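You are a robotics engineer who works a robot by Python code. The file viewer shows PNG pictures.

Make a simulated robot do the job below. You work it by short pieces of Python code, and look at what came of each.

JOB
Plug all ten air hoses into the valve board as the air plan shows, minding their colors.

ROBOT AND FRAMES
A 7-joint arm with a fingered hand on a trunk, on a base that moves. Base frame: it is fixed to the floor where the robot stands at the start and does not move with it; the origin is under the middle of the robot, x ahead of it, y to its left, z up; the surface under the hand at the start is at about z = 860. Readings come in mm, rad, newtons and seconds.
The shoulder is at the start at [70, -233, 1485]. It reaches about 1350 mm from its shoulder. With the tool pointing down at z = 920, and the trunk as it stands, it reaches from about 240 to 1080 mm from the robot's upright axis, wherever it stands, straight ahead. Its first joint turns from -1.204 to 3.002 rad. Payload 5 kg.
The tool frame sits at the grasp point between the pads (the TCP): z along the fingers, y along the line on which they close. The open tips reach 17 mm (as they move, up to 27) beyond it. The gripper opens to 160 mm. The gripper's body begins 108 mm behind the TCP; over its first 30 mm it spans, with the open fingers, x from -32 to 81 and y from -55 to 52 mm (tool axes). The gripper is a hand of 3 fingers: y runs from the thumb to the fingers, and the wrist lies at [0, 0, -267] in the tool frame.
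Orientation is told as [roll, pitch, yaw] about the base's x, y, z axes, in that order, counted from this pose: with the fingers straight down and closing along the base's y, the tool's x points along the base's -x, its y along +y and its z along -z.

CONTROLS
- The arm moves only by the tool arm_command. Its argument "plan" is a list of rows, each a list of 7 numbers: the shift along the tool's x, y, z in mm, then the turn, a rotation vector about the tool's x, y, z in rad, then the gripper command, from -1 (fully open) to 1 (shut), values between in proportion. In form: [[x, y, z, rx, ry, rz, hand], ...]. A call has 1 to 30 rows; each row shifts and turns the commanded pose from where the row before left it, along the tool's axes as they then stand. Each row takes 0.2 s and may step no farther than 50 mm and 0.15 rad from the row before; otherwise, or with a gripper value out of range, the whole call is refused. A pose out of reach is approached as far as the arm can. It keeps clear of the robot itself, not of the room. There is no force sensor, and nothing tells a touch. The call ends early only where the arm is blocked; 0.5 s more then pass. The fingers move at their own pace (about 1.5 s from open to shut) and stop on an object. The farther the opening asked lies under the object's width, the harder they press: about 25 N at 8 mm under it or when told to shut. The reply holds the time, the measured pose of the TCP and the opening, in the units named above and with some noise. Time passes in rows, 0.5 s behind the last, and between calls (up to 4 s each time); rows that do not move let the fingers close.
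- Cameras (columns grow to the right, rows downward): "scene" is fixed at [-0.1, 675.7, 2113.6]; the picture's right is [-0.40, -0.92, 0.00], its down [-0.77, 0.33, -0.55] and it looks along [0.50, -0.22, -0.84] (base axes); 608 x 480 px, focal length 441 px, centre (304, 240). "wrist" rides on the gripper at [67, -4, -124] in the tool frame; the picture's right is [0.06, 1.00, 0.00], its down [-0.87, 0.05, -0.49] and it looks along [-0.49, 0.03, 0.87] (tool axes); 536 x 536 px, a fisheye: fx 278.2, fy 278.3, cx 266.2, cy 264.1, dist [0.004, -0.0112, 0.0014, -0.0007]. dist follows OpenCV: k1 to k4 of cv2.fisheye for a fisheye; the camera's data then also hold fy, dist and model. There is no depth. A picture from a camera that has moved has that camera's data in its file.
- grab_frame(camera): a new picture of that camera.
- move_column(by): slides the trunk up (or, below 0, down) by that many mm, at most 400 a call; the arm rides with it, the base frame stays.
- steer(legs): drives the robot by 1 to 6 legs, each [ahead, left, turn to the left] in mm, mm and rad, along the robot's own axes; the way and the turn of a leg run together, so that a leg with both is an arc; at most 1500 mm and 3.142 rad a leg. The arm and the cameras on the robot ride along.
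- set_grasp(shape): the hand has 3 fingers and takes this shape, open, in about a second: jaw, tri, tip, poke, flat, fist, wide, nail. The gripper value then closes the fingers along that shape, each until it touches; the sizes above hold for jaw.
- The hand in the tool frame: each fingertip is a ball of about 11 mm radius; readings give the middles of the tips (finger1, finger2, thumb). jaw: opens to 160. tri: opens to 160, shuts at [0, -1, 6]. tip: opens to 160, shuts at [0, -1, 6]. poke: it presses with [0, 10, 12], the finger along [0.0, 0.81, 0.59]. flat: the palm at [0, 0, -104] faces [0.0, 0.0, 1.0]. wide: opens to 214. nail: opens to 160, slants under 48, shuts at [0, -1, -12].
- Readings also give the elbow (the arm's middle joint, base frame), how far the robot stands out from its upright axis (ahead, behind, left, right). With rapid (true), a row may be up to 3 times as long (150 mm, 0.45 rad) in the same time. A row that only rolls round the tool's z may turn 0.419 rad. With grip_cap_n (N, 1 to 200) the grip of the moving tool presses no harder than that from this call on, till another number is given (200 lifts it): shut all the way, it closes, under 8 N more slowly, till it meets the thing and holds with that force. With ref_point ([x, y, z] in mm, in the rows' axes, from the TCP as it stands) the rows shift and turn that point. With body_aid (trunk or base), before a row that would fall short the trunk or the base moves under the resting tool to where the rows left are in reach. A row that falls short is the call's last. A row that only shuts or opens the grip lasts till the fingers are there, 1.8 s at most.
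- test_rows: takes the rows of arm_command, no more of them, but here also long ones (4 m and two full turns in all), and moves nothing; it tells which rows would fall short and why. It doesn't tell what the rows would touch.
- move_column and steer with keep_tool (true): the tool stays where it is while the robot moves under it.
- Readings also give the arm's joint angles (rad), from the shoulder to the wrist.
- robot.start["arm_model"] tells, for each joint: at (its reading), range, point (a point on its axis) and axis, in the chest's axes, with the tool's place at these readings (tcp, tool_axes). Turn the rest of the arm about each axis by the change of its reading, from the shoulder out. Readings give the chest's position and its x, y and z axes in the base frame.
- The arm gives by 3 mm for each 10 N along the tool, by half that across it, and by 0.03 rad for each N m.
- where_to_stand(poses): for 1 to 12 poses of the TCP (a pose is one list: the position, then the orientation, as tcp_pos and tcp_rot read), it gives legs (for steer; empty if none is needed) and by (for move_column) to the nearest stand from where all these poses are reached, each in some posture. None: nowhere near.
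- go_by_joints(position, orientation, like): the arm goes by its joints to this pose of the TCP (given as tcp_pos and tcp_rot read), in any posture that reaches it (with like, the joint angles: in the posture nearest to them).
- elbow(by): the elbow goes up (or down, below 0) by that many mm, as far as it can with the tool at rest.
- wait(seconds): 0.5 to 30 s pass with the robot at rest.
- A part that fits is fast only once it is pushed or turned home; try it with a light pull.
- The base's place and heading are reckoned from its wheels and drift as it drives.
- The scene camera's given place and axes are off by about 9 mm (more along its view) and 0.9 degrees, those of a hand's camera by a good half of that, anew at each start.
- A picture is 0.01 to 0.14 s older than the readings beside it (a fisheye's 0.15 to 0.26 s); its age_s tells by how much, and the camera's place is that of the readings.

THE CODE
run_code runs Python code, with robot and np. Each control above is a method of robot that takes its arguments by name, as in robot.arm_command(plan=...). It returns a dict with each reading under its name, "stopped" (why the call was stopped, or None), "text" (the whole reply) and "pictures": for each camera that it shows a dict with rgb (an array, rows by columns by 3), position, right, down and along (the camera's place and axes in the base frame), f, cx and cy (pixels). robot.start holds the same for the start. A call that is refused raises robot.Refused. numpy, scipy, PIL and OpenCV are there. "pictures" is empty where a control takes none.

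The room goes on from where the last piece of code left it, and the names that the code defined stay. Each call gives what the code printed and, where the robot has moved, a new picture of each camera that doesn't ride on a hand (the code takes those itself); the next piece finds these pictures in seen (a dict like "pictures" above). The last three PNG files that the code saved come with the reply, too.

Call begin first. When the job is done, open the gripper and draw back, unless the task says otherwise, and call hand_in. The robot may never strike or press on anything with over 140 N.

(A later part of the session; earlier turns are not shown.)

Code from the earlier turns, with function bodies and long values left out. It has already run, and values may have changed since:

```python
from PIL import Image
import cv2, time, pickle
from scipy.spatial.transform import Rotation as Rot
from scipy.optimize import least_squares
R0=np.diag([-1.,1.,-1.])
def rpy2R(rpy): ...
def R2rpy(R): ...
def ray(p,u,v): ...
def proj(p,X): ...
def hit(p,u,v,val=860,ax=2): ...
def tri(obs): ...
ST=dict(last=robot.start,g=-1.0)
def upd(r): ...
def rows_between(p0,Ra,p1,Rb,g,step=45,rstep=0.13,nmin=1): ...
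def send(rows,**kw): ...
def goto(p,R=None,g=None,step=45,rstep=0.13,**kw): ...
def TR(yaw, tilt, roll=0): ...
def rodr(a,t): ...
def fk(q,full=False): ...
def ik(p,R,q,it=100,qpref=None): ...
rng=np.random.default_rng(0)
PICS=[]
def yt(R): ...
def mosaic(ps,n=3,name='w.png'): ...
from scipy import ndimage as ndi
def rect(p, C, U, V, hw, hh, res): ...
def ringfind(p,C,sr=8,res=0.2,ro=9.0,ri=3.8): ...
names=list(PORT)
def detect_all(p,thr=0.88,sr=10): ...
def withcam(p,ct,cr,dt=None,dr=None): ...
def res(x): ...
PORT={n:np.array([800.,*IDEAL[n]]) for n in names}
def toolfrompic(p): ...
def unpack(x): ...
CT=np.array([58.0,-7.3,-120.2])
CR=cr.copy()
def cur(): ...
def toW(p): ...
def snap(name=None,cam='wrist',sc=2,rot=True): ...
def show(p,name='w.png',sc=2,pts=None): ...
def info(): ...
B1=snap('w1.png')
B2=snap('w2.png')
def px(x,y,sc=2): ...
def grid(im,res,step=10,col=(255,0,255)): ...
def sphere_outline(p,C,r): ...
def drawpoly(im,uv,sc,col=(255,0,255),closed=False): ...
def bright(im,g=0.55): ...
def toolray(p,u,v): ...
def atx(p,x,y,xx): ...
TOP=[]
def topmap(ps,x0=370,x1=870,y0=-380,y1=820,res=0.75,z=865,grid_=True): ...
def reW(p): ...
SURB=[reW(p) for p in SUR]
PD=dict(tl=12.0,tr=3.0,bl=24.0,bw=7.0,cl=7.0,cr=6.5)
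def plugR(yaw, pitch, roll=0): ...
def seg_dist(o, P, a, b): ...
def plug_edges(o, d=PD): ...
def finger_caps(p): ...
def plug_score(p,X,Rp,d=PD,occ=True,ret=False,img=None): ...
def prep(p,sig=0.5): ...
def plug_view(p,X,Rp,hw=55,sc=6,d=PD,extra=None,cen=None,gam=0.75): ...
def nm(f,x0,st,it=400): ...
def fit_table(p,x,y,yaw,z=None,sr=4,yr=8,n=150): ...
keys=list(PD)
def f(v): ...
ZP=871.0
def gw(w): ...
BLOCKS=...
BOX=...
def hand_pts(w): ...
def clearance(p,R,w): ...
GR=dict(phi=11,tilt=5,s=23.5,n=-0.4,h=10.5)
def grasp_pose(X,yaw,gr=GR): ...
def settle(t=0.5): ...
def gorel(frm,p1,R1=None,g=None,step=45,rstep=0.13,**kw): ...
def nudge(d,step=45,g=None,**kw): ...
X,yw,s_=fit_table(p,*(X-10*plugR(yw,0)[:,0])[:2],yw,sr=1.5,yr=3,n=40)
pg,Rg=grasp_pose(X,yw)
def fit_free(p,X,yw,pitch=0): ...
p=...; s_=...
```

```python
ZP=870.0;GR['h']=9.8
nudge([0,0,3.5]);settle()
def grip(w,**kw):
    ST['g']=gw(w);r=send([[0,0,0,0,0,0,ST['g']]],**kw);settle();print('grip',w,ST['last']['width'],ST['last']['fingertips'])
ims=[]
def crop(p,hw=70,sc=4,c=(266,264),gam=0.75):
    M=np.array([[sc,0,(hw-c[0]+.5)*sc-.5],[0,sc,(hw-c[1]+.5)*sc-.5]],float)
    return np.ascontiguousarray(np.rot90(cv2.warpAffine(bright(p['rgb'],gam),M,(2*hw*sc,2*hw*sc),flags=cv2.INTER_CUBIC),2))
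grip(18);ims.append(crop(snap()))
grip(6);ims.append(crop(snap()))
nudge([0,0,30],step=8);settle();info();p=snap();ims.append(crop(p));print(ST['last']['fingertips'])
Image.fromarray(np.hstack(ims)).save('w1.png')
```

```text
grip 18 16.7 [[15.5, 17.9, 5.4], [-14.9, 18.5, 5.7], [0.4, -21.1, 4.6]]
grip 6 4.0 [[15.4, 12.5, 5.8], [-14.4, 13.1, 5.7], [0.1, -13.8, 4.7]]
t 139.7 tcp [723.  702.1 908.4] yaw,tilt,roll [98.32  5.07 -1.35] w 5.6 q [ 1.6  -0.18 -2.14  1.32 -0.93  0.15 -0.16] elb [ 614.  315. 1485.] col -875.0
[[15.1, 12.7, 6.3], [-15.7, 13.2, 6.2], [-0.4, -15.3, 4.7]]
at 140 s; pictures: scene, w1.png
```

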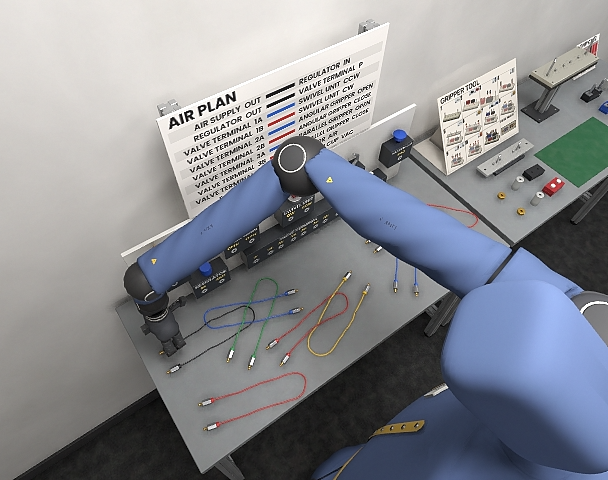

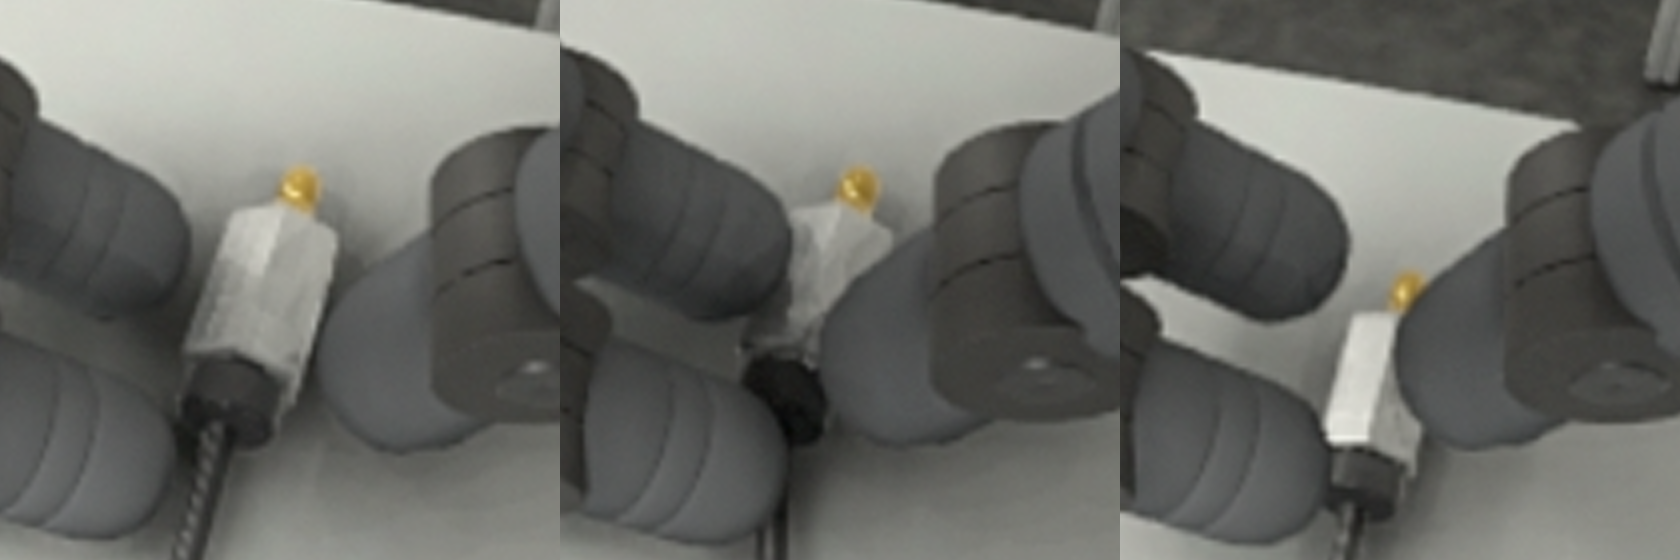

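```python
ims=[]
for p in PICS[-3:]:
    X1,yw1,s_=fit_table(p,*(X-10*plugR(yw,0)[:,0])[:2],yw,sr=2,yr=4,n=60);X2,yw2,s2=fit_free(p,X1,yw1)
    t,R=p['tcp'];print(p['read'][0],t,X1,yw1,s_,'free',X2,R.T@(X2-t),s2)
    im=plug_view(p,X2,plugR(yw2,0),hw=45,sc=6,gam=0.6);ims.append(im)
Image.fromarray(np.hstack(ims)).save('w1.png')
```

```text
[725.151 702.216 878.762] [725.236 701.429 879.582] [725.826 724.694 870.   ] 87.80628449438822 3.48211959576435 free [725.856 724.425 870.409] [-21.809  -3.696  11.139] 3.4835858880082147
[723.115 702.74  879.361] [725.752 702.76  880.502] [725.625 726.677 870.   ] 86.23992773425387 3.224272672452914 free [725.682 726.28  870.567] [-22.326  -3.077  12.   ] 3.2272522726100075
[722.952 702.068 908.361] [725.931 700.721 908.697] [725.924 725.614 870.   ] 89.41624286461916 3.8845824000815363 free [726.019 725.177 870.804] [-20.796  -2.661  39.931] 3.8887920141067407
at 140 s; pictures: w1.png
```

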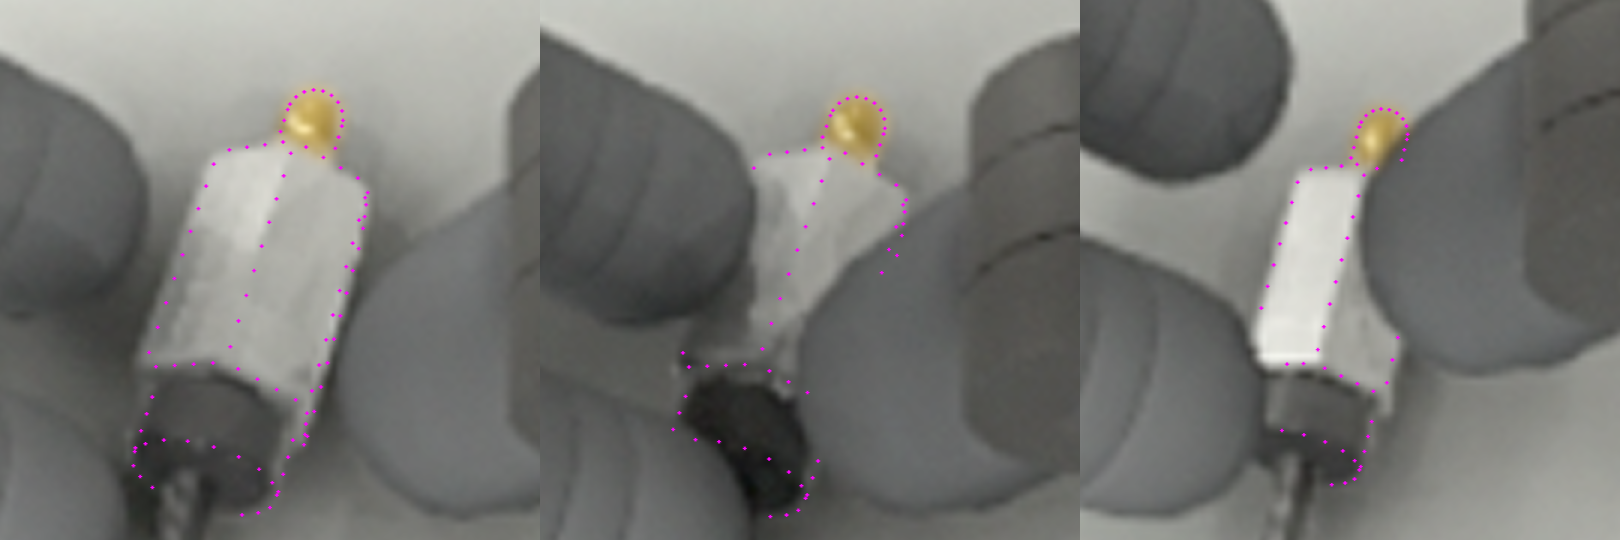

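```python
def pnp(p,det=None,st=1.0,sr_=0.002,thr=0.88,sr=6):
    det=detect_all(p,thr,sr) if det is None else det
    if not det: return p,det
    ks=list(det);Pw=np.array([PORT[k] for k in ks]);uv=np.array([det[k] for k in ks])
    def rs(d): return np.r_[((proj(withcam(p,CT,CR,d[:3],d[3:]),Pw)-uv)/0.15).ravel(),d[:3]/st,d[3:]/sr_]
    d=least_squares(rs,np.zeros(6),loss='soft_l1',x_scale=[1,1,1,.003,.003,.003]).x
    q=withcam(p,CT,CR,d[:3],d[3:]);q['tcp']=(p['tcp'][0]+d[:3],Rot.from_rotvec(d[3:]).as_matrix()@p['tcp'][1]);q['d']=d
    return q,det
VS=[pnp(p)[0] for p in (SURB[5],SURB[6],SURB[7],B1,B2,TOP[0])]
print([q['d'][:3] for q in VS])
def f(v):
    d=dict(zip(keys,v[:6]));s=0
    for p in VS:
        for k in (0,1):
            w=v[7+3*k:10+3*k];s-=plug_score(p,np.array([w[0],w[1],v[6]]),plugR(w[2],0),d,occ=False,img=prep(p,sg))
    return s
v=np.r_[[PD[k] for k in keys],868.5,630,-12.5,96.1,675,-12.5,92]
for sg in (1.2,0.5,0.5): v,s_=nm(f,v,np.full(13,0.4),500);print(v,s_)
```

```text
[array([ 0.121, -0.814, -0.893]), array([-0.537,  2.841, -0.759]), array([ 0.028, -1.443, -0.413]), array([ 0.737,  0.466, -1.321]), array([ 0.311,  0.459, -2.073]), array([ 0.466, -0.159, -0.932])]
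[ 11.304   2.54   24.037   3.72    6.62    6.269 868.817 629.538 -12.093  95.871 674.036 -11.986  92.069] -42.10889761995839
[ 11.728   2.558  23.83    4.211   6.575   6.166 868.72  629.709 -12.293  96.124 674.117 -12.254  92.26 ] -48.658994160102026
[ 11.728   2.558  23.83    4.211   6.575   6.166 868.72  629.709 -12.293  96.124 674.117 -12.254  92.26 ] -48.658994160102026
at 140 s; pictures: none, as the robot has not moved
```

```python
PD.update(tl=12.0,tr=2.7,bl=23.9,bw=7.1,cl=6.8,cr=6.25);ZP=868.2
GR=dict(phi=11,tilt=0,roll=1.2,s=23.5,n=-0.4,h=8.3)
def grasp_pose(X,yaw,gr=None):
    gr=GR if gr is None else gr
    Rp=plugR(yaw,0)
    R=Rot.from_euler('z',yaw,degrees=True).as_matrix()@Rot.from_euler('y',-gr['tilt'],degrees=True).as_matrix()@TR(gr['phi'],0,gr['roll'])
    return X+Rp@np.array([-gr['s'],gr['n'],gr['h']]),R
def refit(p,X,yw,sr=1.5,yr=3,n=40): return fit_table(p,*(X-10*plugR(yw,0)[:,0])[:2],yw,sr=sr,yr=yr,n=n)
grip(30)
p=snap();X,yw,s_=refit(p,X,yw,3,5);pg,Rg=grasp_pose(X,yw)
gorel(p['tcp'],pg+[0,0,6],Rg,step=10);settle()
p=snap();X,yw,s_=refit(p,X,yw);pg,Rg=grasp_pose(X,yw);print(X,yw,s_)
gorel(p['tcp'],pg+[0,0,-2],Rg,step=4);settle();info()
def inhand_tbl(p,X,yw):
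    X1,yw1,s_=refit(p,X,yw);X2,yw2,s2=fit_free(p,X1,yw1);t,R=p['tcp'];print(' tcp',t,yt(R),'plug in tool',R.T@(X2-t),round(yw2,1),round(s2,2))
ims=[]
for w in (20,14,10,6):
    grip(w);p=snap();inhand_tbl(p,X,yw);ims.append(crop(p,50,4))
nudge([0,0,30],step=8);settle();info();p=snap();ims.append(crop(p,50,4));print(ST['last']['fingertips'])
Image.fromarray(np.hstack(ims)).save('w1.png')
```

```text
grip 30 29.5 [[15.7, 24.5, 7.2], [-15.2, 26.6, 5.7], [-0.1, -26.8, 5.2]]
[724.415 727.781 868.2  ] 89.57186024839268 3.710704886693909
t 144.2 tcp [723.9 705.1 878.1] yaw,tilt,roll [100.5   -0.09   0.71] w 30.9 q [ 1.52 -0.24 -2.1   1.16 -1.08  0.15 -0.29] elb [ 605.  352. 1437.] col -875.0
grip 20 16.6 [[15.0, 16.7, 4.8], [-14.8, 16.9, 4.8], [0.1, -14.8, 3.0]]
 tcp [724.205 704.944 875.697] [100.582  -0.095   1.133] plug in tool [-22.134  -3.093   7.361] 85.2 3.41
grip 14 14.3 [[14.4, 16.3, 4.8], [-14.9, 16.6, 6.2], [0.1, -14.8, 3.0]]
 tcp [724.365 705.019 876.011] [100.583  -0.075   1.054] plug in tool [-22.996  -3.022   8.878] 85.8 3.54
grip 10 12.9 [[15.4, 15.2, 5.2], [-15.3, 16.0, 5.3], [-0.2, -14.1, 3.7]]
 tcp [725.974 702.782 876.649] [100.547  -0.119   0.926] plug in tool [-23.299  -3.053   9.328] 85.6 3.4
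grip 6 12.9 [[15.4, 15.2, 5.2], [-15.3, 16.0, 5.3], [-0.2, -14.1, 3.7]]
 tcp [725.965 702.826 876.648] [100.548  -0.116   0.883] plug in tool [-23.269  -3.028   9.257] 85.7 3.48
t 150.8 tcp [723.6 705.5 904.5] yaw,tilt,roll [100.44  -0.09   1.11] w 6.5 q [ 1.55 -0.23 -2.07  1.19 -1.11  0.17 -0.28] elb [ 606.  343. 1454.] col -875.0
[[15.6, 12.6, 6.1], [-14.6, 13.1, 6.7], [-0.8, -14.8, 5.1]]
at 151 s; pictures: scene, w1.png
```

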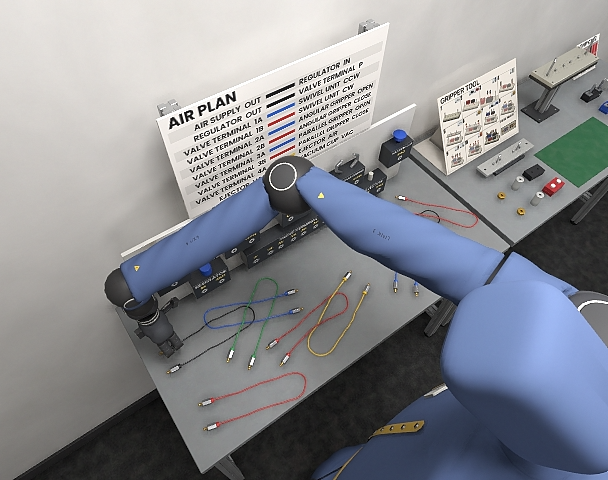

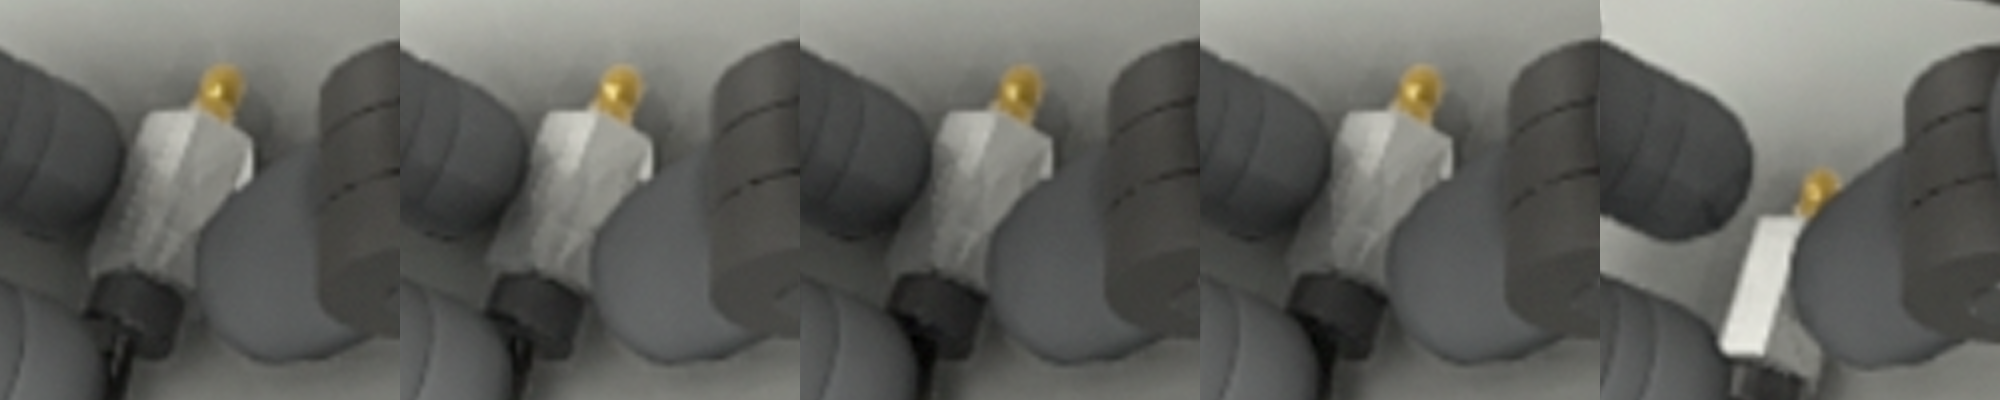

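```python
def descend(X,yw,gr=None,press=1.5):
    p=snap();X,yw,s_=refit(p,X,yw,4,8,120);pg,Rg=grasp_pose(X,yw,gr)
    gorel(p['tcp'],pg+[0,0,8],Rg,step=10);settle()
    p=snap();X,yw,s_=refit(p,X,yw);pg,Rg=grasp_pose(X,yw,gr);print('plug',X,round(yw,1),round(s_,2))
    gorel(p['tcp'],pg+[0,0,-press],Rg,step=4);settle();info()
    return X,yw
grip(30)
X,yw=descend(X,yw)
ims=[crop(snap(),50,4)]
grip(0);p=snap();inhand_tbl(p,X,yw);ims.append(crop(p,50,4))
for dz in (4,6,20):
    nudge([0,0,dz],step=4);settle();p=snap();ims.append(crop(p,50,4));print(ST['last']['width'],ST['last']['fingertips'])
Image.fromarray(np.hstack(ims)).save('w1.png')
```

```text
grip 30 30.3 [[14.8, 24.8, 6.4], [-14.7, 25.7, 6.1], [-0.1, -26.9, 4.9]]
plug [723.172 726.862 868.2  ] 88.7 3.79
t 155.0 tcp [724.  704.8 878. ] yaw,tilt,roll [99.47  0.2   0.71] w 30.3 q [ 1.51 -0.23 -2.09  1.18 -1.08  0.14 -0.28] elb [ 605.  343. 1435.] col -875.0
grip 0 5.6 [[15.1, 9.1, 7.4], [-14.7, 14.1, 6.0], [0.7, -17.8, 4.9]]
 tcp [724.028 701.873 878.542] [99.334  0.056  0.887] plug in tool [-24.635  -3.912  11.225] 91.5 3.46
4.1 [[15.0, 7.4, 7.0], [-15.1, 12.8, 6.0], [-0.1, -16.0, 4.5]]
0.1 [[14.8, 2.3, 4.7], [-14.8, 9.3, 5.8], [0.5, -10.4, 2.8]]
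0.1 [[14.6, 2.8, 5.1], [-14.6, 3.7, 3.7], [0.1, -7.4, 2.4]]
at 162 s; pictures: scene, w1.png
```

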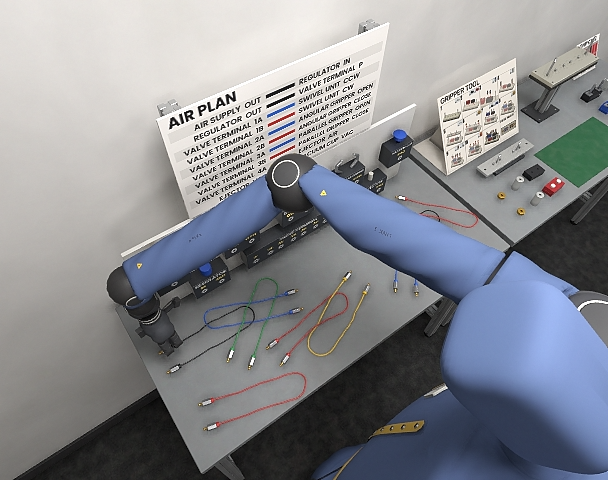

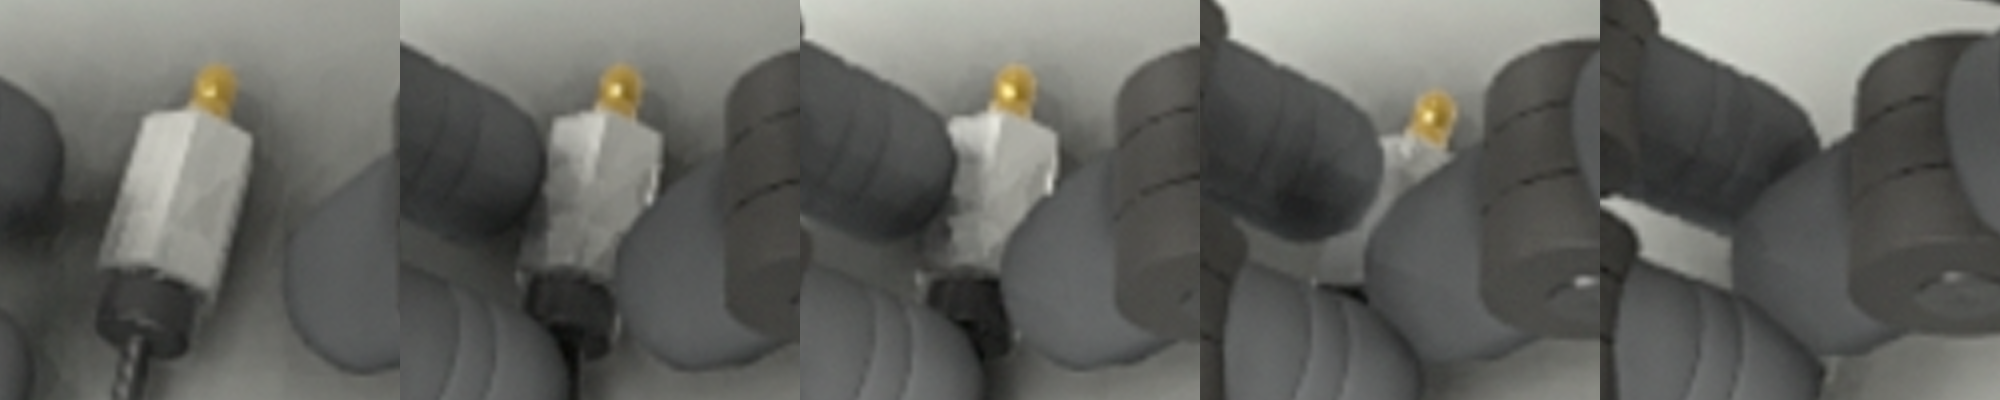

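```python
nudge([0,0,15])
upd(robot.set_grasp(shape='nail'));ST['g']=-1;settle();print(ST['last']['fingertips'])
grip(28)
GR=dict(phi=11,tilt=0,roll=1.2,s=23.5,n=-0.4,h=-9.5)
p=snap();X,yw,s_=refit(p,X,yw,4,8,120);pg,Rg=grasp_pose(X,yw)
gorel(p['tcp'],pg+[0,0,12],Rg,step=10);settle()
p=snap();X,yw,s_=refit(p,X,yw);pg,Rg=grasp_pose(X,yw);print('plug',X,round(yw,1),round(s_,2))
gorel(p['tcp'],pg+[0,0,5],Rg,step=4);settle();info()
for k in range(5):
    if k: nudge([0,0,-1.5]);settle()
    p=snap();inhand_tbl(p,X,yw);print('    ',cur()[0],ST['last']['fingertips'])
show(p,'w1.png')
```

```text
[[14.8, 89.9, 6.6], [-14.8, 90.0, 5.6], [-0.7, -92.0, 3.7]]
grip 28 29.3 [[15.4, 25.9, -12.3], [-15.0, 23.6, -11.2], [-0.1, -26.2, -12.2]]
plug [725.227 728.16  868.2  ] 86.7 3.55
t 170.2 tcp [723.9 703.9 865. ] yaw,tilt,roll [97.63 -0.03  1.22] w 29.3 q [ 1.48 -0.23 -2.08  1.14 -1.09  0.14 -0.27] elb [ 602.  350. 1423.] col -875.0
 tcp [724.748 703.64  864.861] [97.632 -0.048  1.228] plug in tool [-24.642  -3.524  -2.969] 87.0 3.44
     [723.878 703.905 864.961] [[15.4, 25.9, -12.3], [-15.0, 23.6, -11.2], [-0.1, -26.2, -12.2]]
 tcp [724.374 703.349 863.882] [97.649 -0.028  1.217] plug in tool [-24.96   -3.8    -3.861] 86.7 3.55
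     [724.365 703.293 864.561] [[15.4, 25.9, -12.3], [-15.0, 23.6, -11.2], [-0.1, -26.2, -12.2]]
 tcp [724.62  702.712 862.695] [97.667  0.063  1.29 ] plug in tool [-25.209  -4.173  -6.054] 86.8 3.61
     [722.111 703.248 861.46 ] [[15.4, 25.9, -12.3], [-15.0, 23.6, -11.2], [-0.1, -26.2, -12.2]]
 tcp [723.839 703.588 860.459] [97.574  0.034  1.271] plug in tool [-25.618  -4.412  -7.279] 86.4 3.62
     [723.04  704.281 860.86 ] [[15.4, 25.9, -12.3], [-15.0, 23.6, -11.2], [-0.1, -26.2, -12.2]]
 tcp [724.665 701.283 858.356] [97.541 -0.048  1.182] plug in tool [-25.755  -3.697  -8.963] 86.8 3.53
     [723.748 704.236 858.36 ] [[15.4, 25.9, -12.3], [-15.0, 23.6, -11.2], [-0.1, -26.2, -12.2]]
at 175 s; pictures: scene, w1.png
```

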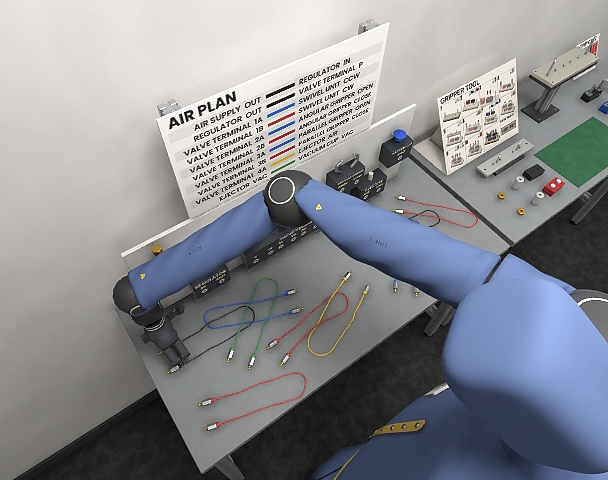

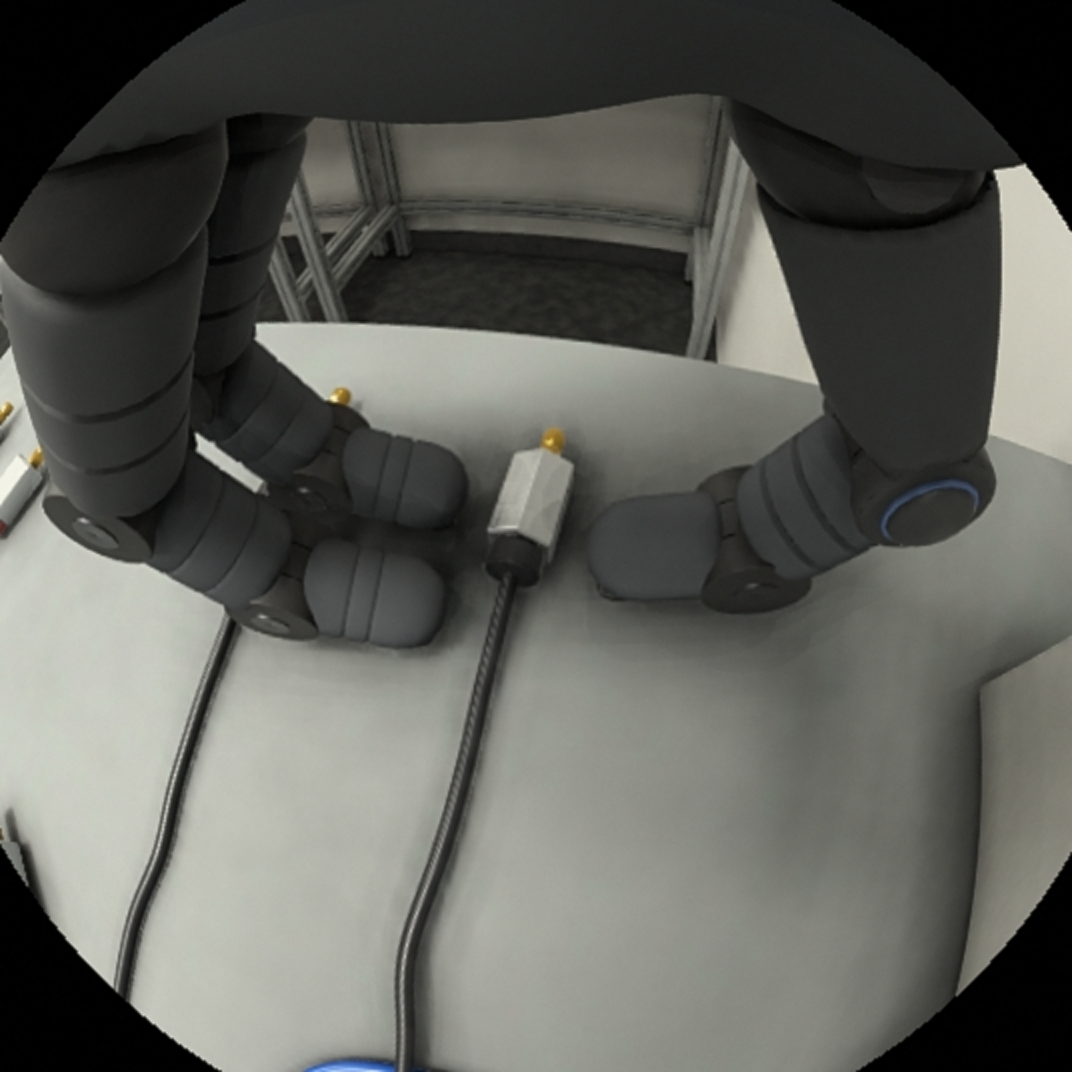

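```python
nudge([0,2.5,0]);nudge([0,0,-2]);settle();p=snap();inhand_tbl(p,X,yw);ims=[crop(p,50,4,(266,280))]
grip(0,grip_cap_n=5);p=snap();inhand_tbl(p,X,yw);ims.append(crop(p,50,4,(266,280)))
for dz in (4,6,20):
    nudge([0,0,dz],step=8);settle();p=snap();ims.append(crop(p,50,4,(266,280)));print(ST['last']['width'],ST['last']['fingertips'])
Image.fromarray(np.hstack(ims)).save('w1.png')
```

```text
tcp [725.734 704.358 857.232] [97.632  0.011  1.251] plug in tool [-23.128  -3.086  -9.826] 86.5 3.63
grip 0 8.0 [[14.9, 8.2, -11.2], [-15.1, 15.0, -11.1], [0.2, -20.3, -13.0]]
 tcp [724.521 703.807 857.41 ] [97.631 -0.001  1.195] plug in tool [-23.656  -4.349 -10.49 ] 93.8 3.64
3.9 [[15.5, 6.6, -11.0], [-14.9, 13.0, -12.7], [-0.6, -17.8, -12.7]]
3.5 [[15.5, 6.6, -11.0], [-14.9, 13.0, -12.7], [0.5, -17.0, -12.2]]
3.5 [[15.5, 6.6, -11.0], [-14.9, 13.0, -12.7], [0.5, -17.0, -12.2]]
at 182 s; pictures: scene, w1.png
```

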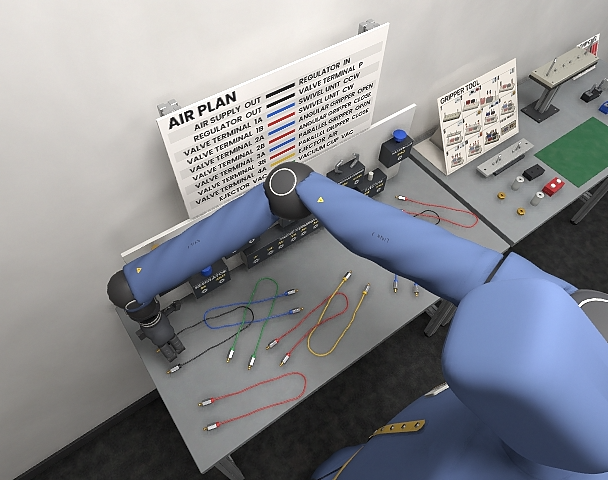

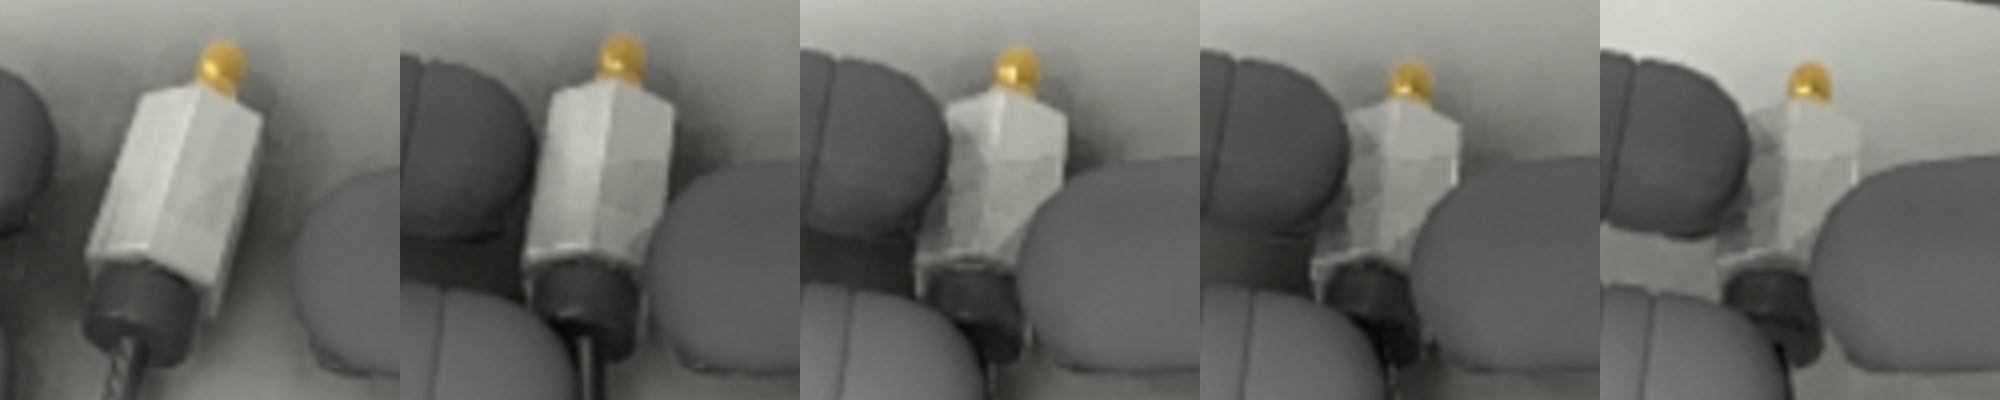

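```python
def hand_plug(p,v):
    t,R=p['tcp'];Rp=R@R0.T@plugR(v[3],v[4],v[5])   # angles as seen with the hand upright at yaw 0
    return t+R@np.array(v[:3])+15*Rp[:,0],Rp        # v[:3]: axis point 15 mm behind the body's front, tool axes
def fit_hand(p,v0,wide=True,zs=4.0):
    v0=np.array(v0,float)
    def f(v,img):
        X,Rp=hand_plug(p,v);return -plug_score(p,X,Rp,img=img)+0.02*((v[2]-v0[2])/zs)**2+0.01*((v[5]-v0[5])/10)**2
    i1=prep(p,1.2);i0=prep(p);res_=[]
    if wide:
        c=v0+rng.uniform(-1,1,(250,6))*[3,3,3,9,12,10];c[0]=v0
        sc=np.array([f(v,i1) for v in c]);c=[v0]+list(c[np.argsort(sc)[:4]])
    else: c=[v0,v0+[.7,0,-1.2,0,2,0],v0-[.7,0,-1.2,0,2,0]]
    for v in c:
        if wide: v,_=nm(lambda v:f(v,i1),v,[1,1,1,3,4,6],150)
        res_.append(nm(lambda v:f(v,i0),v,[.5,.5,1,1.5,3,4],250))
    v,s_=min(res_,key=lambda a:a[1])
    for _ in range(2): v,s_=nm(lambda v:f(v,i0),v,[-.4,.3,.8,-1,-2,3],200)
    return v,-s_
def hv(p,v,**kw):
    X,Rp=hand_plug(p,v);return plug_view(p,X,Rp,**kw)
def rep(p,v,s_):
    X,Rp=hand_plug(p,v);t,R=p['tcp'];print('in hand',v.round(1),'score',round(s_,2),'front',(R.T@(X-t)).round(1),'s of tips',np.round([-(t+R@tp-X)@Rp[:,0] for tp in p['tips']],1))
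t0=time.time();v,s_=fit_hand(p,[-8.6,-3.3,-8,-4,-4,0]);rep(p,v,s_);print(time.time()-t0)
ims=[hv(p,v,hw=45)]
for cap in (12,25):
    grip(0,grip_cap_n=cap);settle(1);p=snap();v,s_=fit_hand(p,v);rep(p,v,s_);ims.append(hv(p,v,hw=45))
Image.fromarray(np.hstack(ims)).save('w1.png')
```

```text
in hand [-11.   -1.7  -3.5  -4.1  -1.7  -2.2] score 3.44 front [-25.9  -2.8  -3. ] s of tips [42.2 12.4 25.6]
5.181633234024048
grip 0 1.6 [[14.6, 5.6, -10.2], [-15.0, 12.5, -10.4], [0.5, -17.0, -12.2]]
in hand [-11.4  -1.6  -2.1  -3.8  -1.1  -1.7] score 3.42 front [-26.4  -2.6  -1.8] s of tips [41.6 12.5 26.1]
grip 0 0.1 [[15.6, 4.9, -11.9], [-14.6, 11.8, -11.3], [-0.3, -16.0, -13.0]]
in hand [-11.4  -1.4  -1.9  -3.9  -1.6  -1.6] score 3.35 front [-26.3  -2.4  -1.5] s of tips [42.6 12.9 25.4]
at 186 s; pictures: scene, w1.png
```

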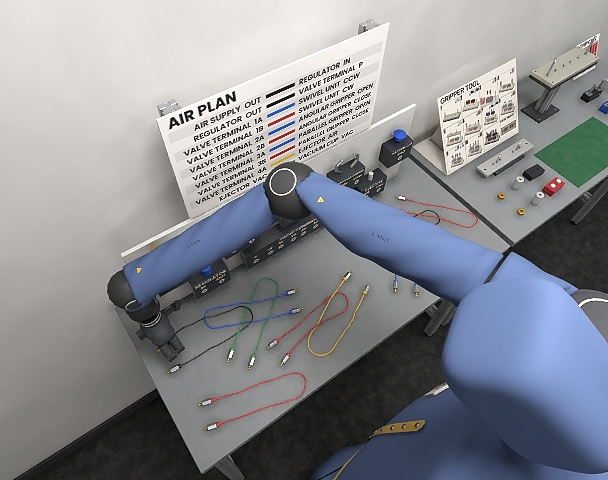

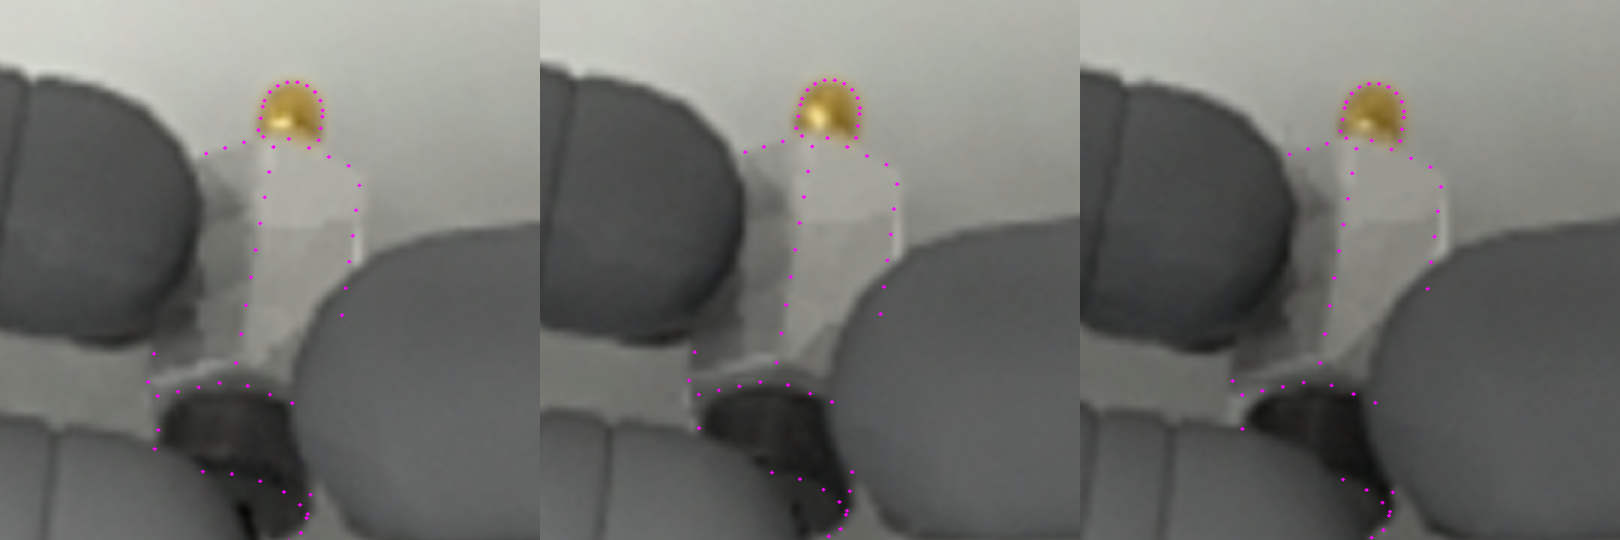

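```python
_pe=plug_edges
def plug_edges(o,d=PD):
    P,T,W=_pe(o,d)
    if o[0]<-d['bl']-15:
        ex=np.array([1.,0,0]);rho=np.hypot(o[1],o[2]);e1=np.array([0,o[1],o[2]])/rho;e2=np.cross(ex,e1)
        a=np.linspace(-1.3,1.3,9)[:,None]
        P=np.vstack([P,-d['bl']*ex+d['cr']*(np.cos(a)*e1+np.sin(a)*e2)]);T=np.vstack([T,-np.sin(a)*e1+np.cos(a)*e2]);W=np.r_[W,np.full(9,1.3)]
    return P,T,W
def hand_for(v,F,pitch=0,roll=0,yaw=0):
    # hand pose that puts the body's front centre at F, the axis at yaw/pitch, hand rolled by roll
    Rt=R0.T@plugR(v[3],v[4],0);R=plugR(yaw,pitch,roll)@Rt.T
    return np.array(F,float)-R@(np.array(v[:3])+15*Rt[:,0]),R
v,s_=fit_hand(p,[-9,-1.5,-6,-4,-3,0]);rep(p,v,s_);ims=[hv(p,v,hw=45)]
goto([715,680,945],step=25)
pt,Rt=hand_for(v,PORT['REGin']+[-37,0,0],2,10)
print(clearance(*hand_for(v,PORT['REGin'],2,10),8))
goto([700,560,940],Rt,step=25,rstep=0.1);goto(pt,Rt,step=20);settle();info()
p,det=pnp(snap());print(list(det),p.get('d'));v,s_=fit_hand(p,v);rep(p,v,s_);ims.append(hv(p,v,hw=45))
Image.fromarray(np.hstack(ims)).save('w2.png');show(p,'w1.png')
```

```text
in hand [-10.3  -1.4  -3.8  -3.9  -3.7  -1.3] score 3.28 front [-25.2  -2.4  -2.8] s of tips [41.7 12.1 24.6]
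(-0.5, array([-15.,  15.,   6.]))
t 193.5 tcp [740.8 542.7 914.4] yaw,tilt,roll [4.31 6.26 9.54] w 0.1 q [ 1.4   0.24 -1.78  1.59 -1.13 -0.23  1.25] elb [ 612.   83. 1384.] col -875.0
['REGin', 'REGout'] [ 0.001  0.173  0.55  -0.001 -0.     0.001]
in hand [-11.6  -1.3  -2.9  -2.7  -1.5   1.2] score 2.97 front [-26.6  -2.   -2.5] s of tips [42.7 13.  26.1]
at 194 s; pictures: scene, w2.png, w1.png
```

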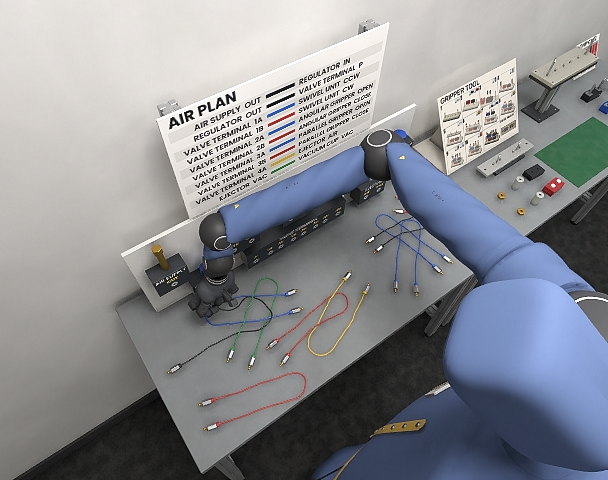

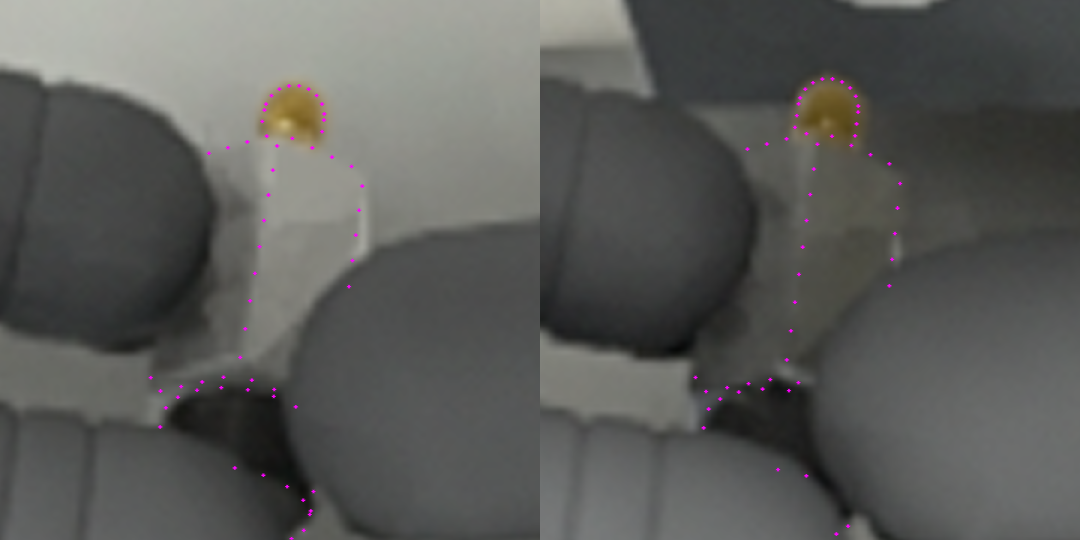

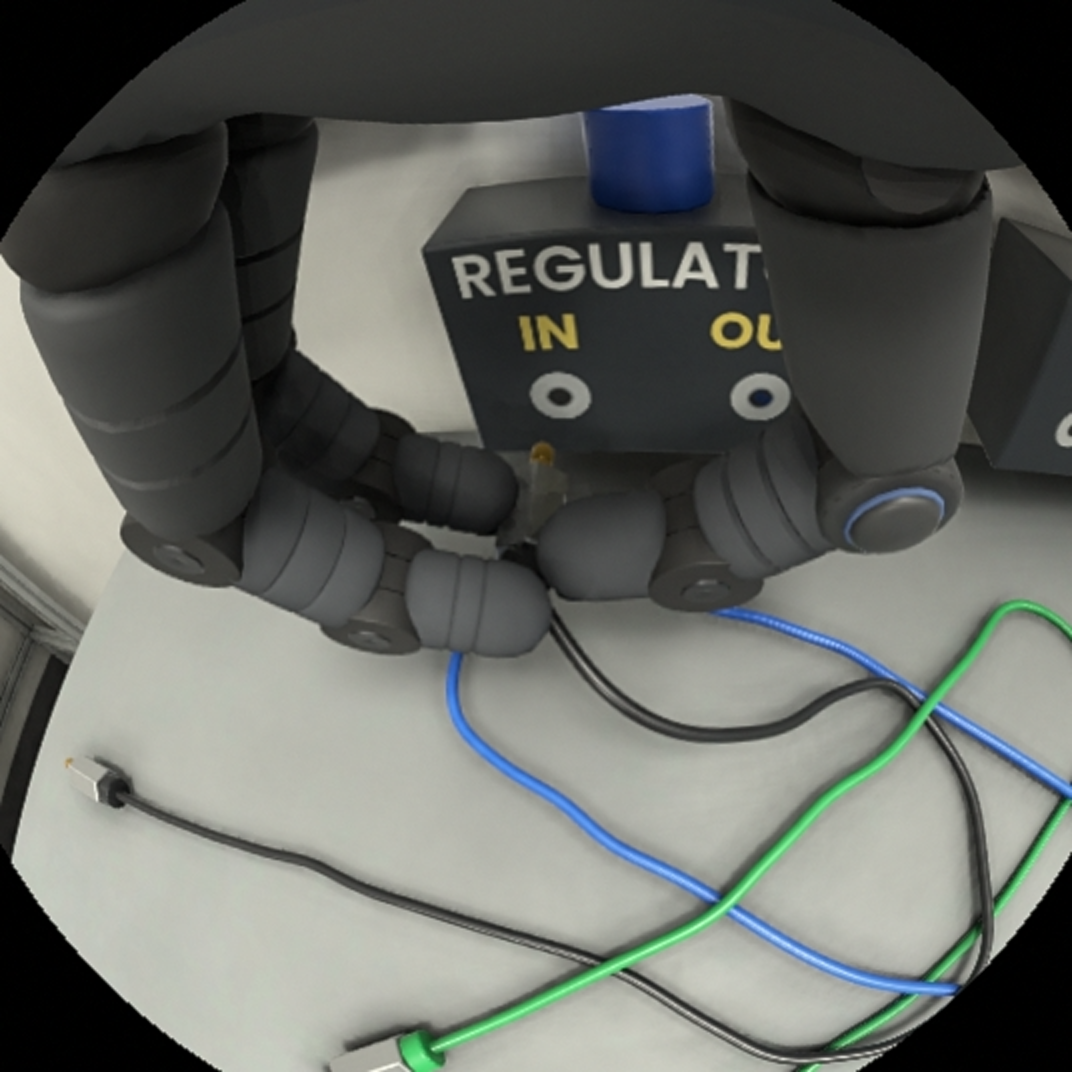

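```python
PLUGGED=set()
def ringfind_m(p,C,caps,sr=5,res=0.25,ro=9.5,ri=3.75):
    hw=sr+12;a=np.arange(-hw,hw+1e-6,res)
    Xg=np.asarray(C,float)+a[None,:,None]*np.array([0,-1,0])+a[:,None,None]*np.array([0,0,-1])
    im=rect(p,C,[0,-1,0],[0,0,-1],hw,hw,res).astype(np.float32);g=im.min(2)
    Xs=Xg[::4,::4];m=np.ones(Xs.shape[:2],bool)
    for a_,b_,r_ in caps: m&=(seg_dist(p['position'],Xs.reshape(-1,3),a_,b_)>r_).reshape(m.shape)
    m=cv2.resize(m.astype(np.float32),g.shape[::-1],interpolation=cv2.INTER_NEAREST)
    a=np.arange(-12,12+1e-6,res);rr=np.hypot(a[None],a[:,None]);w=(rr<12).astype(np.float32)
    T=ndi.gaussian_filter(((rr<ro)&(rr>ri)).astype(np.float32),0.7/res)*w;w=w*(rr>ri+0.0);T=T*w
    c=lambda A,B:cv2.matchTemplate(A,B.astype(np.float32),cv2.TM_CCORR)
    n=c(m,w)+1e-6;Sg=c(m*g,w);Sgg=c(m*g*g,w);St=c(m,T);Stt=c(m,T*T);Sgt=c(m*g,T)
    ncc=(Sgt-Sg*St/n)/np.sqrt(np.maximum((Sgg-Sg**2/n)*(Stt-St**2/n),1e-6));ncc[n<0.4*w.sum()]=0
    i,j=np.unravel_index(ncc.argmax(),ncc.shape)
    X=np.array(C,float)+np.array([0,-(j*res-sr),-(i*res-sr)])
    return X,proj(p,X),float(ncc.max())
def locate(p,v=None,thr=0.9):
    caps=[(a,b+0.6*(b-a),13) for a,b,r_ in finger_caps(p)]
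    if v is not None:
        X,Rp=hand_plug(p,v);u=Rp[:,0];caps+=[(X-6*u,X-28*u,10.5),(X,X+9.3*u,4.2)]
    det={}
    for n in names:
        if n in PLUGGED: continue
        C=PORT[n];uv=proj(p,C);D=C-p['position'];d=np.linalg.norm(D)
        if not(8<uv[0]<528 and 8<uv[1]<528) or D@p['along']<0.3*d or D[0]/d<0.45 or d>400: continue
        X,uv,sc=ringfind_m(p,C,caps)
        if sc>thr and np.abs(X-C).max()<4.9: det[n]=uv
    return pnp(p,det)
def tipc(p,v):
    X,Rp=hand_plug(p,v);return X+12*Rp[:,0],Rp
def brass(p,v):
    X,Rp=hand_plug(p,v);c=proj(p,X+8.5*Rp[:,0]);im=p['rgb'].astype(float)
    yy,xx=np.mgrid[:536,:536];w=np.clip((im[...,0]-im[...,2])/(im[...,0]+10)-0.25,0,0.2)*(np.hypot(xx-c[0],yy-c[1])<14)
    return np.array([(w*xx).sum(),(w*yy).sum()])/(w.sum()+1e-9),round(w.sum()/0.2)
def look(v,port):
    p,det=locate(snap(),v);T,Rp=tipc(p,v);b,n=brass(p,v)
    print('tip-port',(T-PORT[port]).round(1),'yaw/pitch',np.degrees([np.arctan2(Rp[1,0],Rp[0,0]),np.arcsin(Rp[2,0])]).round(1),'brass',b.round(1),n,list(det),'w',ST['last']['width'])
    return p,T-PORT[port]
def pv(p,v,port,hw=45,sc=6):
    X,Rp=hand_plug(p,v);return plug_view(p,X,Rp,hw=hw,sc=sc,extra=[PORT[port]],cen=X-3*Rp[:,0],gam=0.6)
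v=np.array([-10.0,-1.4,-4.3,-3.9,-3.7,-1]);port='REGin';ims=[]
for tx in (-10,-2.5,-2.5):
    p,e=look(v,port);nudge([tx-e[0],-e[1],-e[2]],step=6);settle()
p,e=look(v,port);Image.fromarray(pv(p,v,port)).save('w1.png')
```

```text
tip-port [-23.8   1.3   1.2] yaw/pitch [0.1 1.9] brass [263.9 308.5] 90 ['REGin', 'REGout'] w 0.1
tip-port [-11.2   0.7  -0.6] yaw/pitch [0. 2.] brass [263.8 308.7] 95 ['REGin'] w 0.1
tip-port [-2.8 -1.4 -0.2] yaw/pitch [-0.  2.] brass [263.8 309.6] 101 [] w 0.1
tip-port [-2.3  0.5 -0. ] yaw/pitch [0.1 2. ] brass [263.5 309.3] 98 [] w 0.1
at 198 s; pictures: scene, w1.png
```

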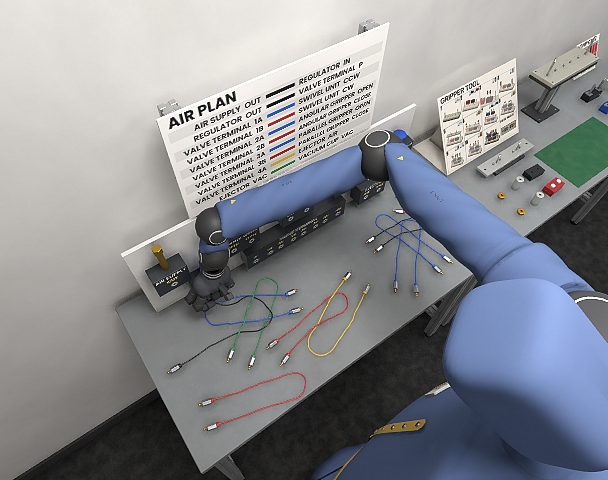

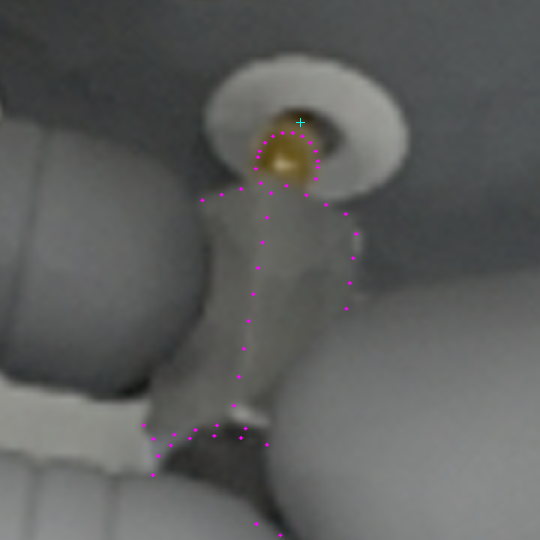

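```python
def capsof(p,v):
    caps=[(a,b+0.6*(b-a),12) for a,b,r_ in finger_caps(p)]
    if v is not None:
        X,Rp=hand_plug(p,v);u=Rp[:,0];caps+=[(X-6*u,X-28*u,10),(X,X+9.3*u,4.0)]
    return caps
for q in PICS[-3:]: print(ringfind_m(q,PORT[port],capsof(q,v)))
def ringfind_m(p,C,caps,sr=5,res=0.25,ro=9.5,ri=3.75):
    hw=sr+12;a=np.arange(-hw,hw+1e-6,res)
    Xg=np.asarray(C,float)+a[None,:,None]*np.array([0,-1,0])+a[:,None,None]*np.array([0,0,-1])
    im=rect(p,C,[0,-1,0],[0,0,-1],hw,hw,res).astype(np.float32);g=im.min(2)
    Xs=Xg[::4,::4];m=np.ones(Xs.shape[:2],bool)
    for a_,b_,r_ in caps: m&=(seg_dist(p['position'],Xs.reshape(-1,3),a_,b_)>r_).reshape(m.shape)
    m=cv2.resize(m.astype(np.float32),g.shape[::-1],interpolation=cv2.INTER_NEAREST)
    a=np.arange(-12,12+1e-6,res);rr=np.hypot(a[None],a[:,None]);w=((rr<12)&(rr>6)).astype(np.float32)
    T=ndi.gaussian_filter((rr<ro).astype(np.float32),0.5/res)*w
    c=lambda A,B:cv2.matchTemplate(A,B.astype(np.float32),cv2.TM_CCORR)
    n=c(m,w)+1e-6;Sg=c(m*g,w);Sgg=c(m*g*g,w);St=c(m,T);Stt=c(m,T*T);Sgt=c(m*g,T)
    ncc=(Sgt-Sg*St/n)/np.sqrt(np.maximum((Sgg-Sg**2/n)*(Stt-St**2/n),1e-6));ncc[n<0.3*w.sum()]=0
    i,j=np.unravel_index(ncc.argmax(),ncc.shape)
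    X=np.array(C,float)+np.array([0,-(j*res-sr),-(i*res-sr)])
    return X,proj(p,X),float(ncc.max())
for q in PICS[-4:]: print(ringfind_m(q,PORT[port],capsof(q,v)))
```

```text
(array([800.  , 539.75, 920.5 ]), array([259.205, 325.68 ]), 0.9183276295661926)
(array([800.  , 539.25, 919.5 ]), array([263.287, 314.289]), 0.8534608483314514)
(array([800.  , 539.25, 919.  ]), array([259.836, 312.716]), 0.8420348167419434)
(array([800.  , 539.75, 919.5 ]), array([255.29 , 337.321]), 0.9623817801475525)
(array([800.  , 539.75, 920.5 ]), array([259.205, 325.68 ]), 0.9285417199134827)
(array([800.  , 539.25, 919.5 ]), array([263.287, 314.289]), 0.8653613924980164)
(array([800.  , 539.25, 919.  ]), array([259.836, 312.716]), 0.8468046188354492)
at 198 s; pictures: none, as the robot has not moved
```

```python
def locate(p,v=None,port=None):
    caps=capsof(p,v);det={}
    for n in names:
        if n in PLUGGED: continue
        C=PORT[n];uv=proj(p,C);D=C-p['position'];d=np.linalg.norm(D)
        if not(8<uv[0]<528 and 8<uv[1]<528) or D@p['along']<0.3*d or D[0]/d<0.45 or d>400: continue
        X,uv,sc=ringfind_m(p,C,caps)
        if sc>(0.75 if n==port else 0.92) and np.abs(X-C).max()<4.9: det[n]=uv
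    return pnp(p,det)
def look(v,port):
    p,det=locate(snap(),v,port);T,Rp=tipc(p,v);b,n=brass(p,v)
    print('tip-port',(T-PORT[port]).round(1),'yaw/pitch',np.degrees([np.arctan2(Rp[1,0],Rp[0,0]),np.arcsin(Rp[2,0])]).round(1),'brass',b.round(1),n,list(det),'w',ST['last']['width'])
    return p,T-PORT[port]
ims=[]
p,e=look(v,port);nudge([0,-e[1],-e[2]]);settle();p,e=look(v,port);ims.append(pv(p,v,port,hw=35))
for k in range(3):
    nudge([2,0,0]);settle();p,e=look(v,port);ims.append(pv(p,v,port,hw=35))
Image.fromarray(np.hstack(ims)).save('w1.png')
```

```text
tip-port [-1.9  1.4  0.6] yaw/pitch [0.1 2. ] brass [263.6 309.3] 98 ['REGin'] w 0.1
tip-port [-1.9 -0.2 -0.1] yaw/pitch [-0.1  1.9] brass [263.7 309.9] 107 ['REGin'] w 0.1
tip-port [-0.6 -0.3 -0.1] yaw/pitch [-0.   1.9] brass [263.9 309.2] 97 ['REGin'] w 0.1
tip-port [ 1.1 -0.2 -0.1] yaw/pitch [0.  1.9] brass [264.  308.6] 84 ['REGin'] w 0.1
tip-port [ 2.5 -0.  -0.3] yaw/pitch [-0.1  2. ] brass [264.1 307.9] 75 ['REGin'] w 0.1
at 202 s; pictures: scene, w1.png
```

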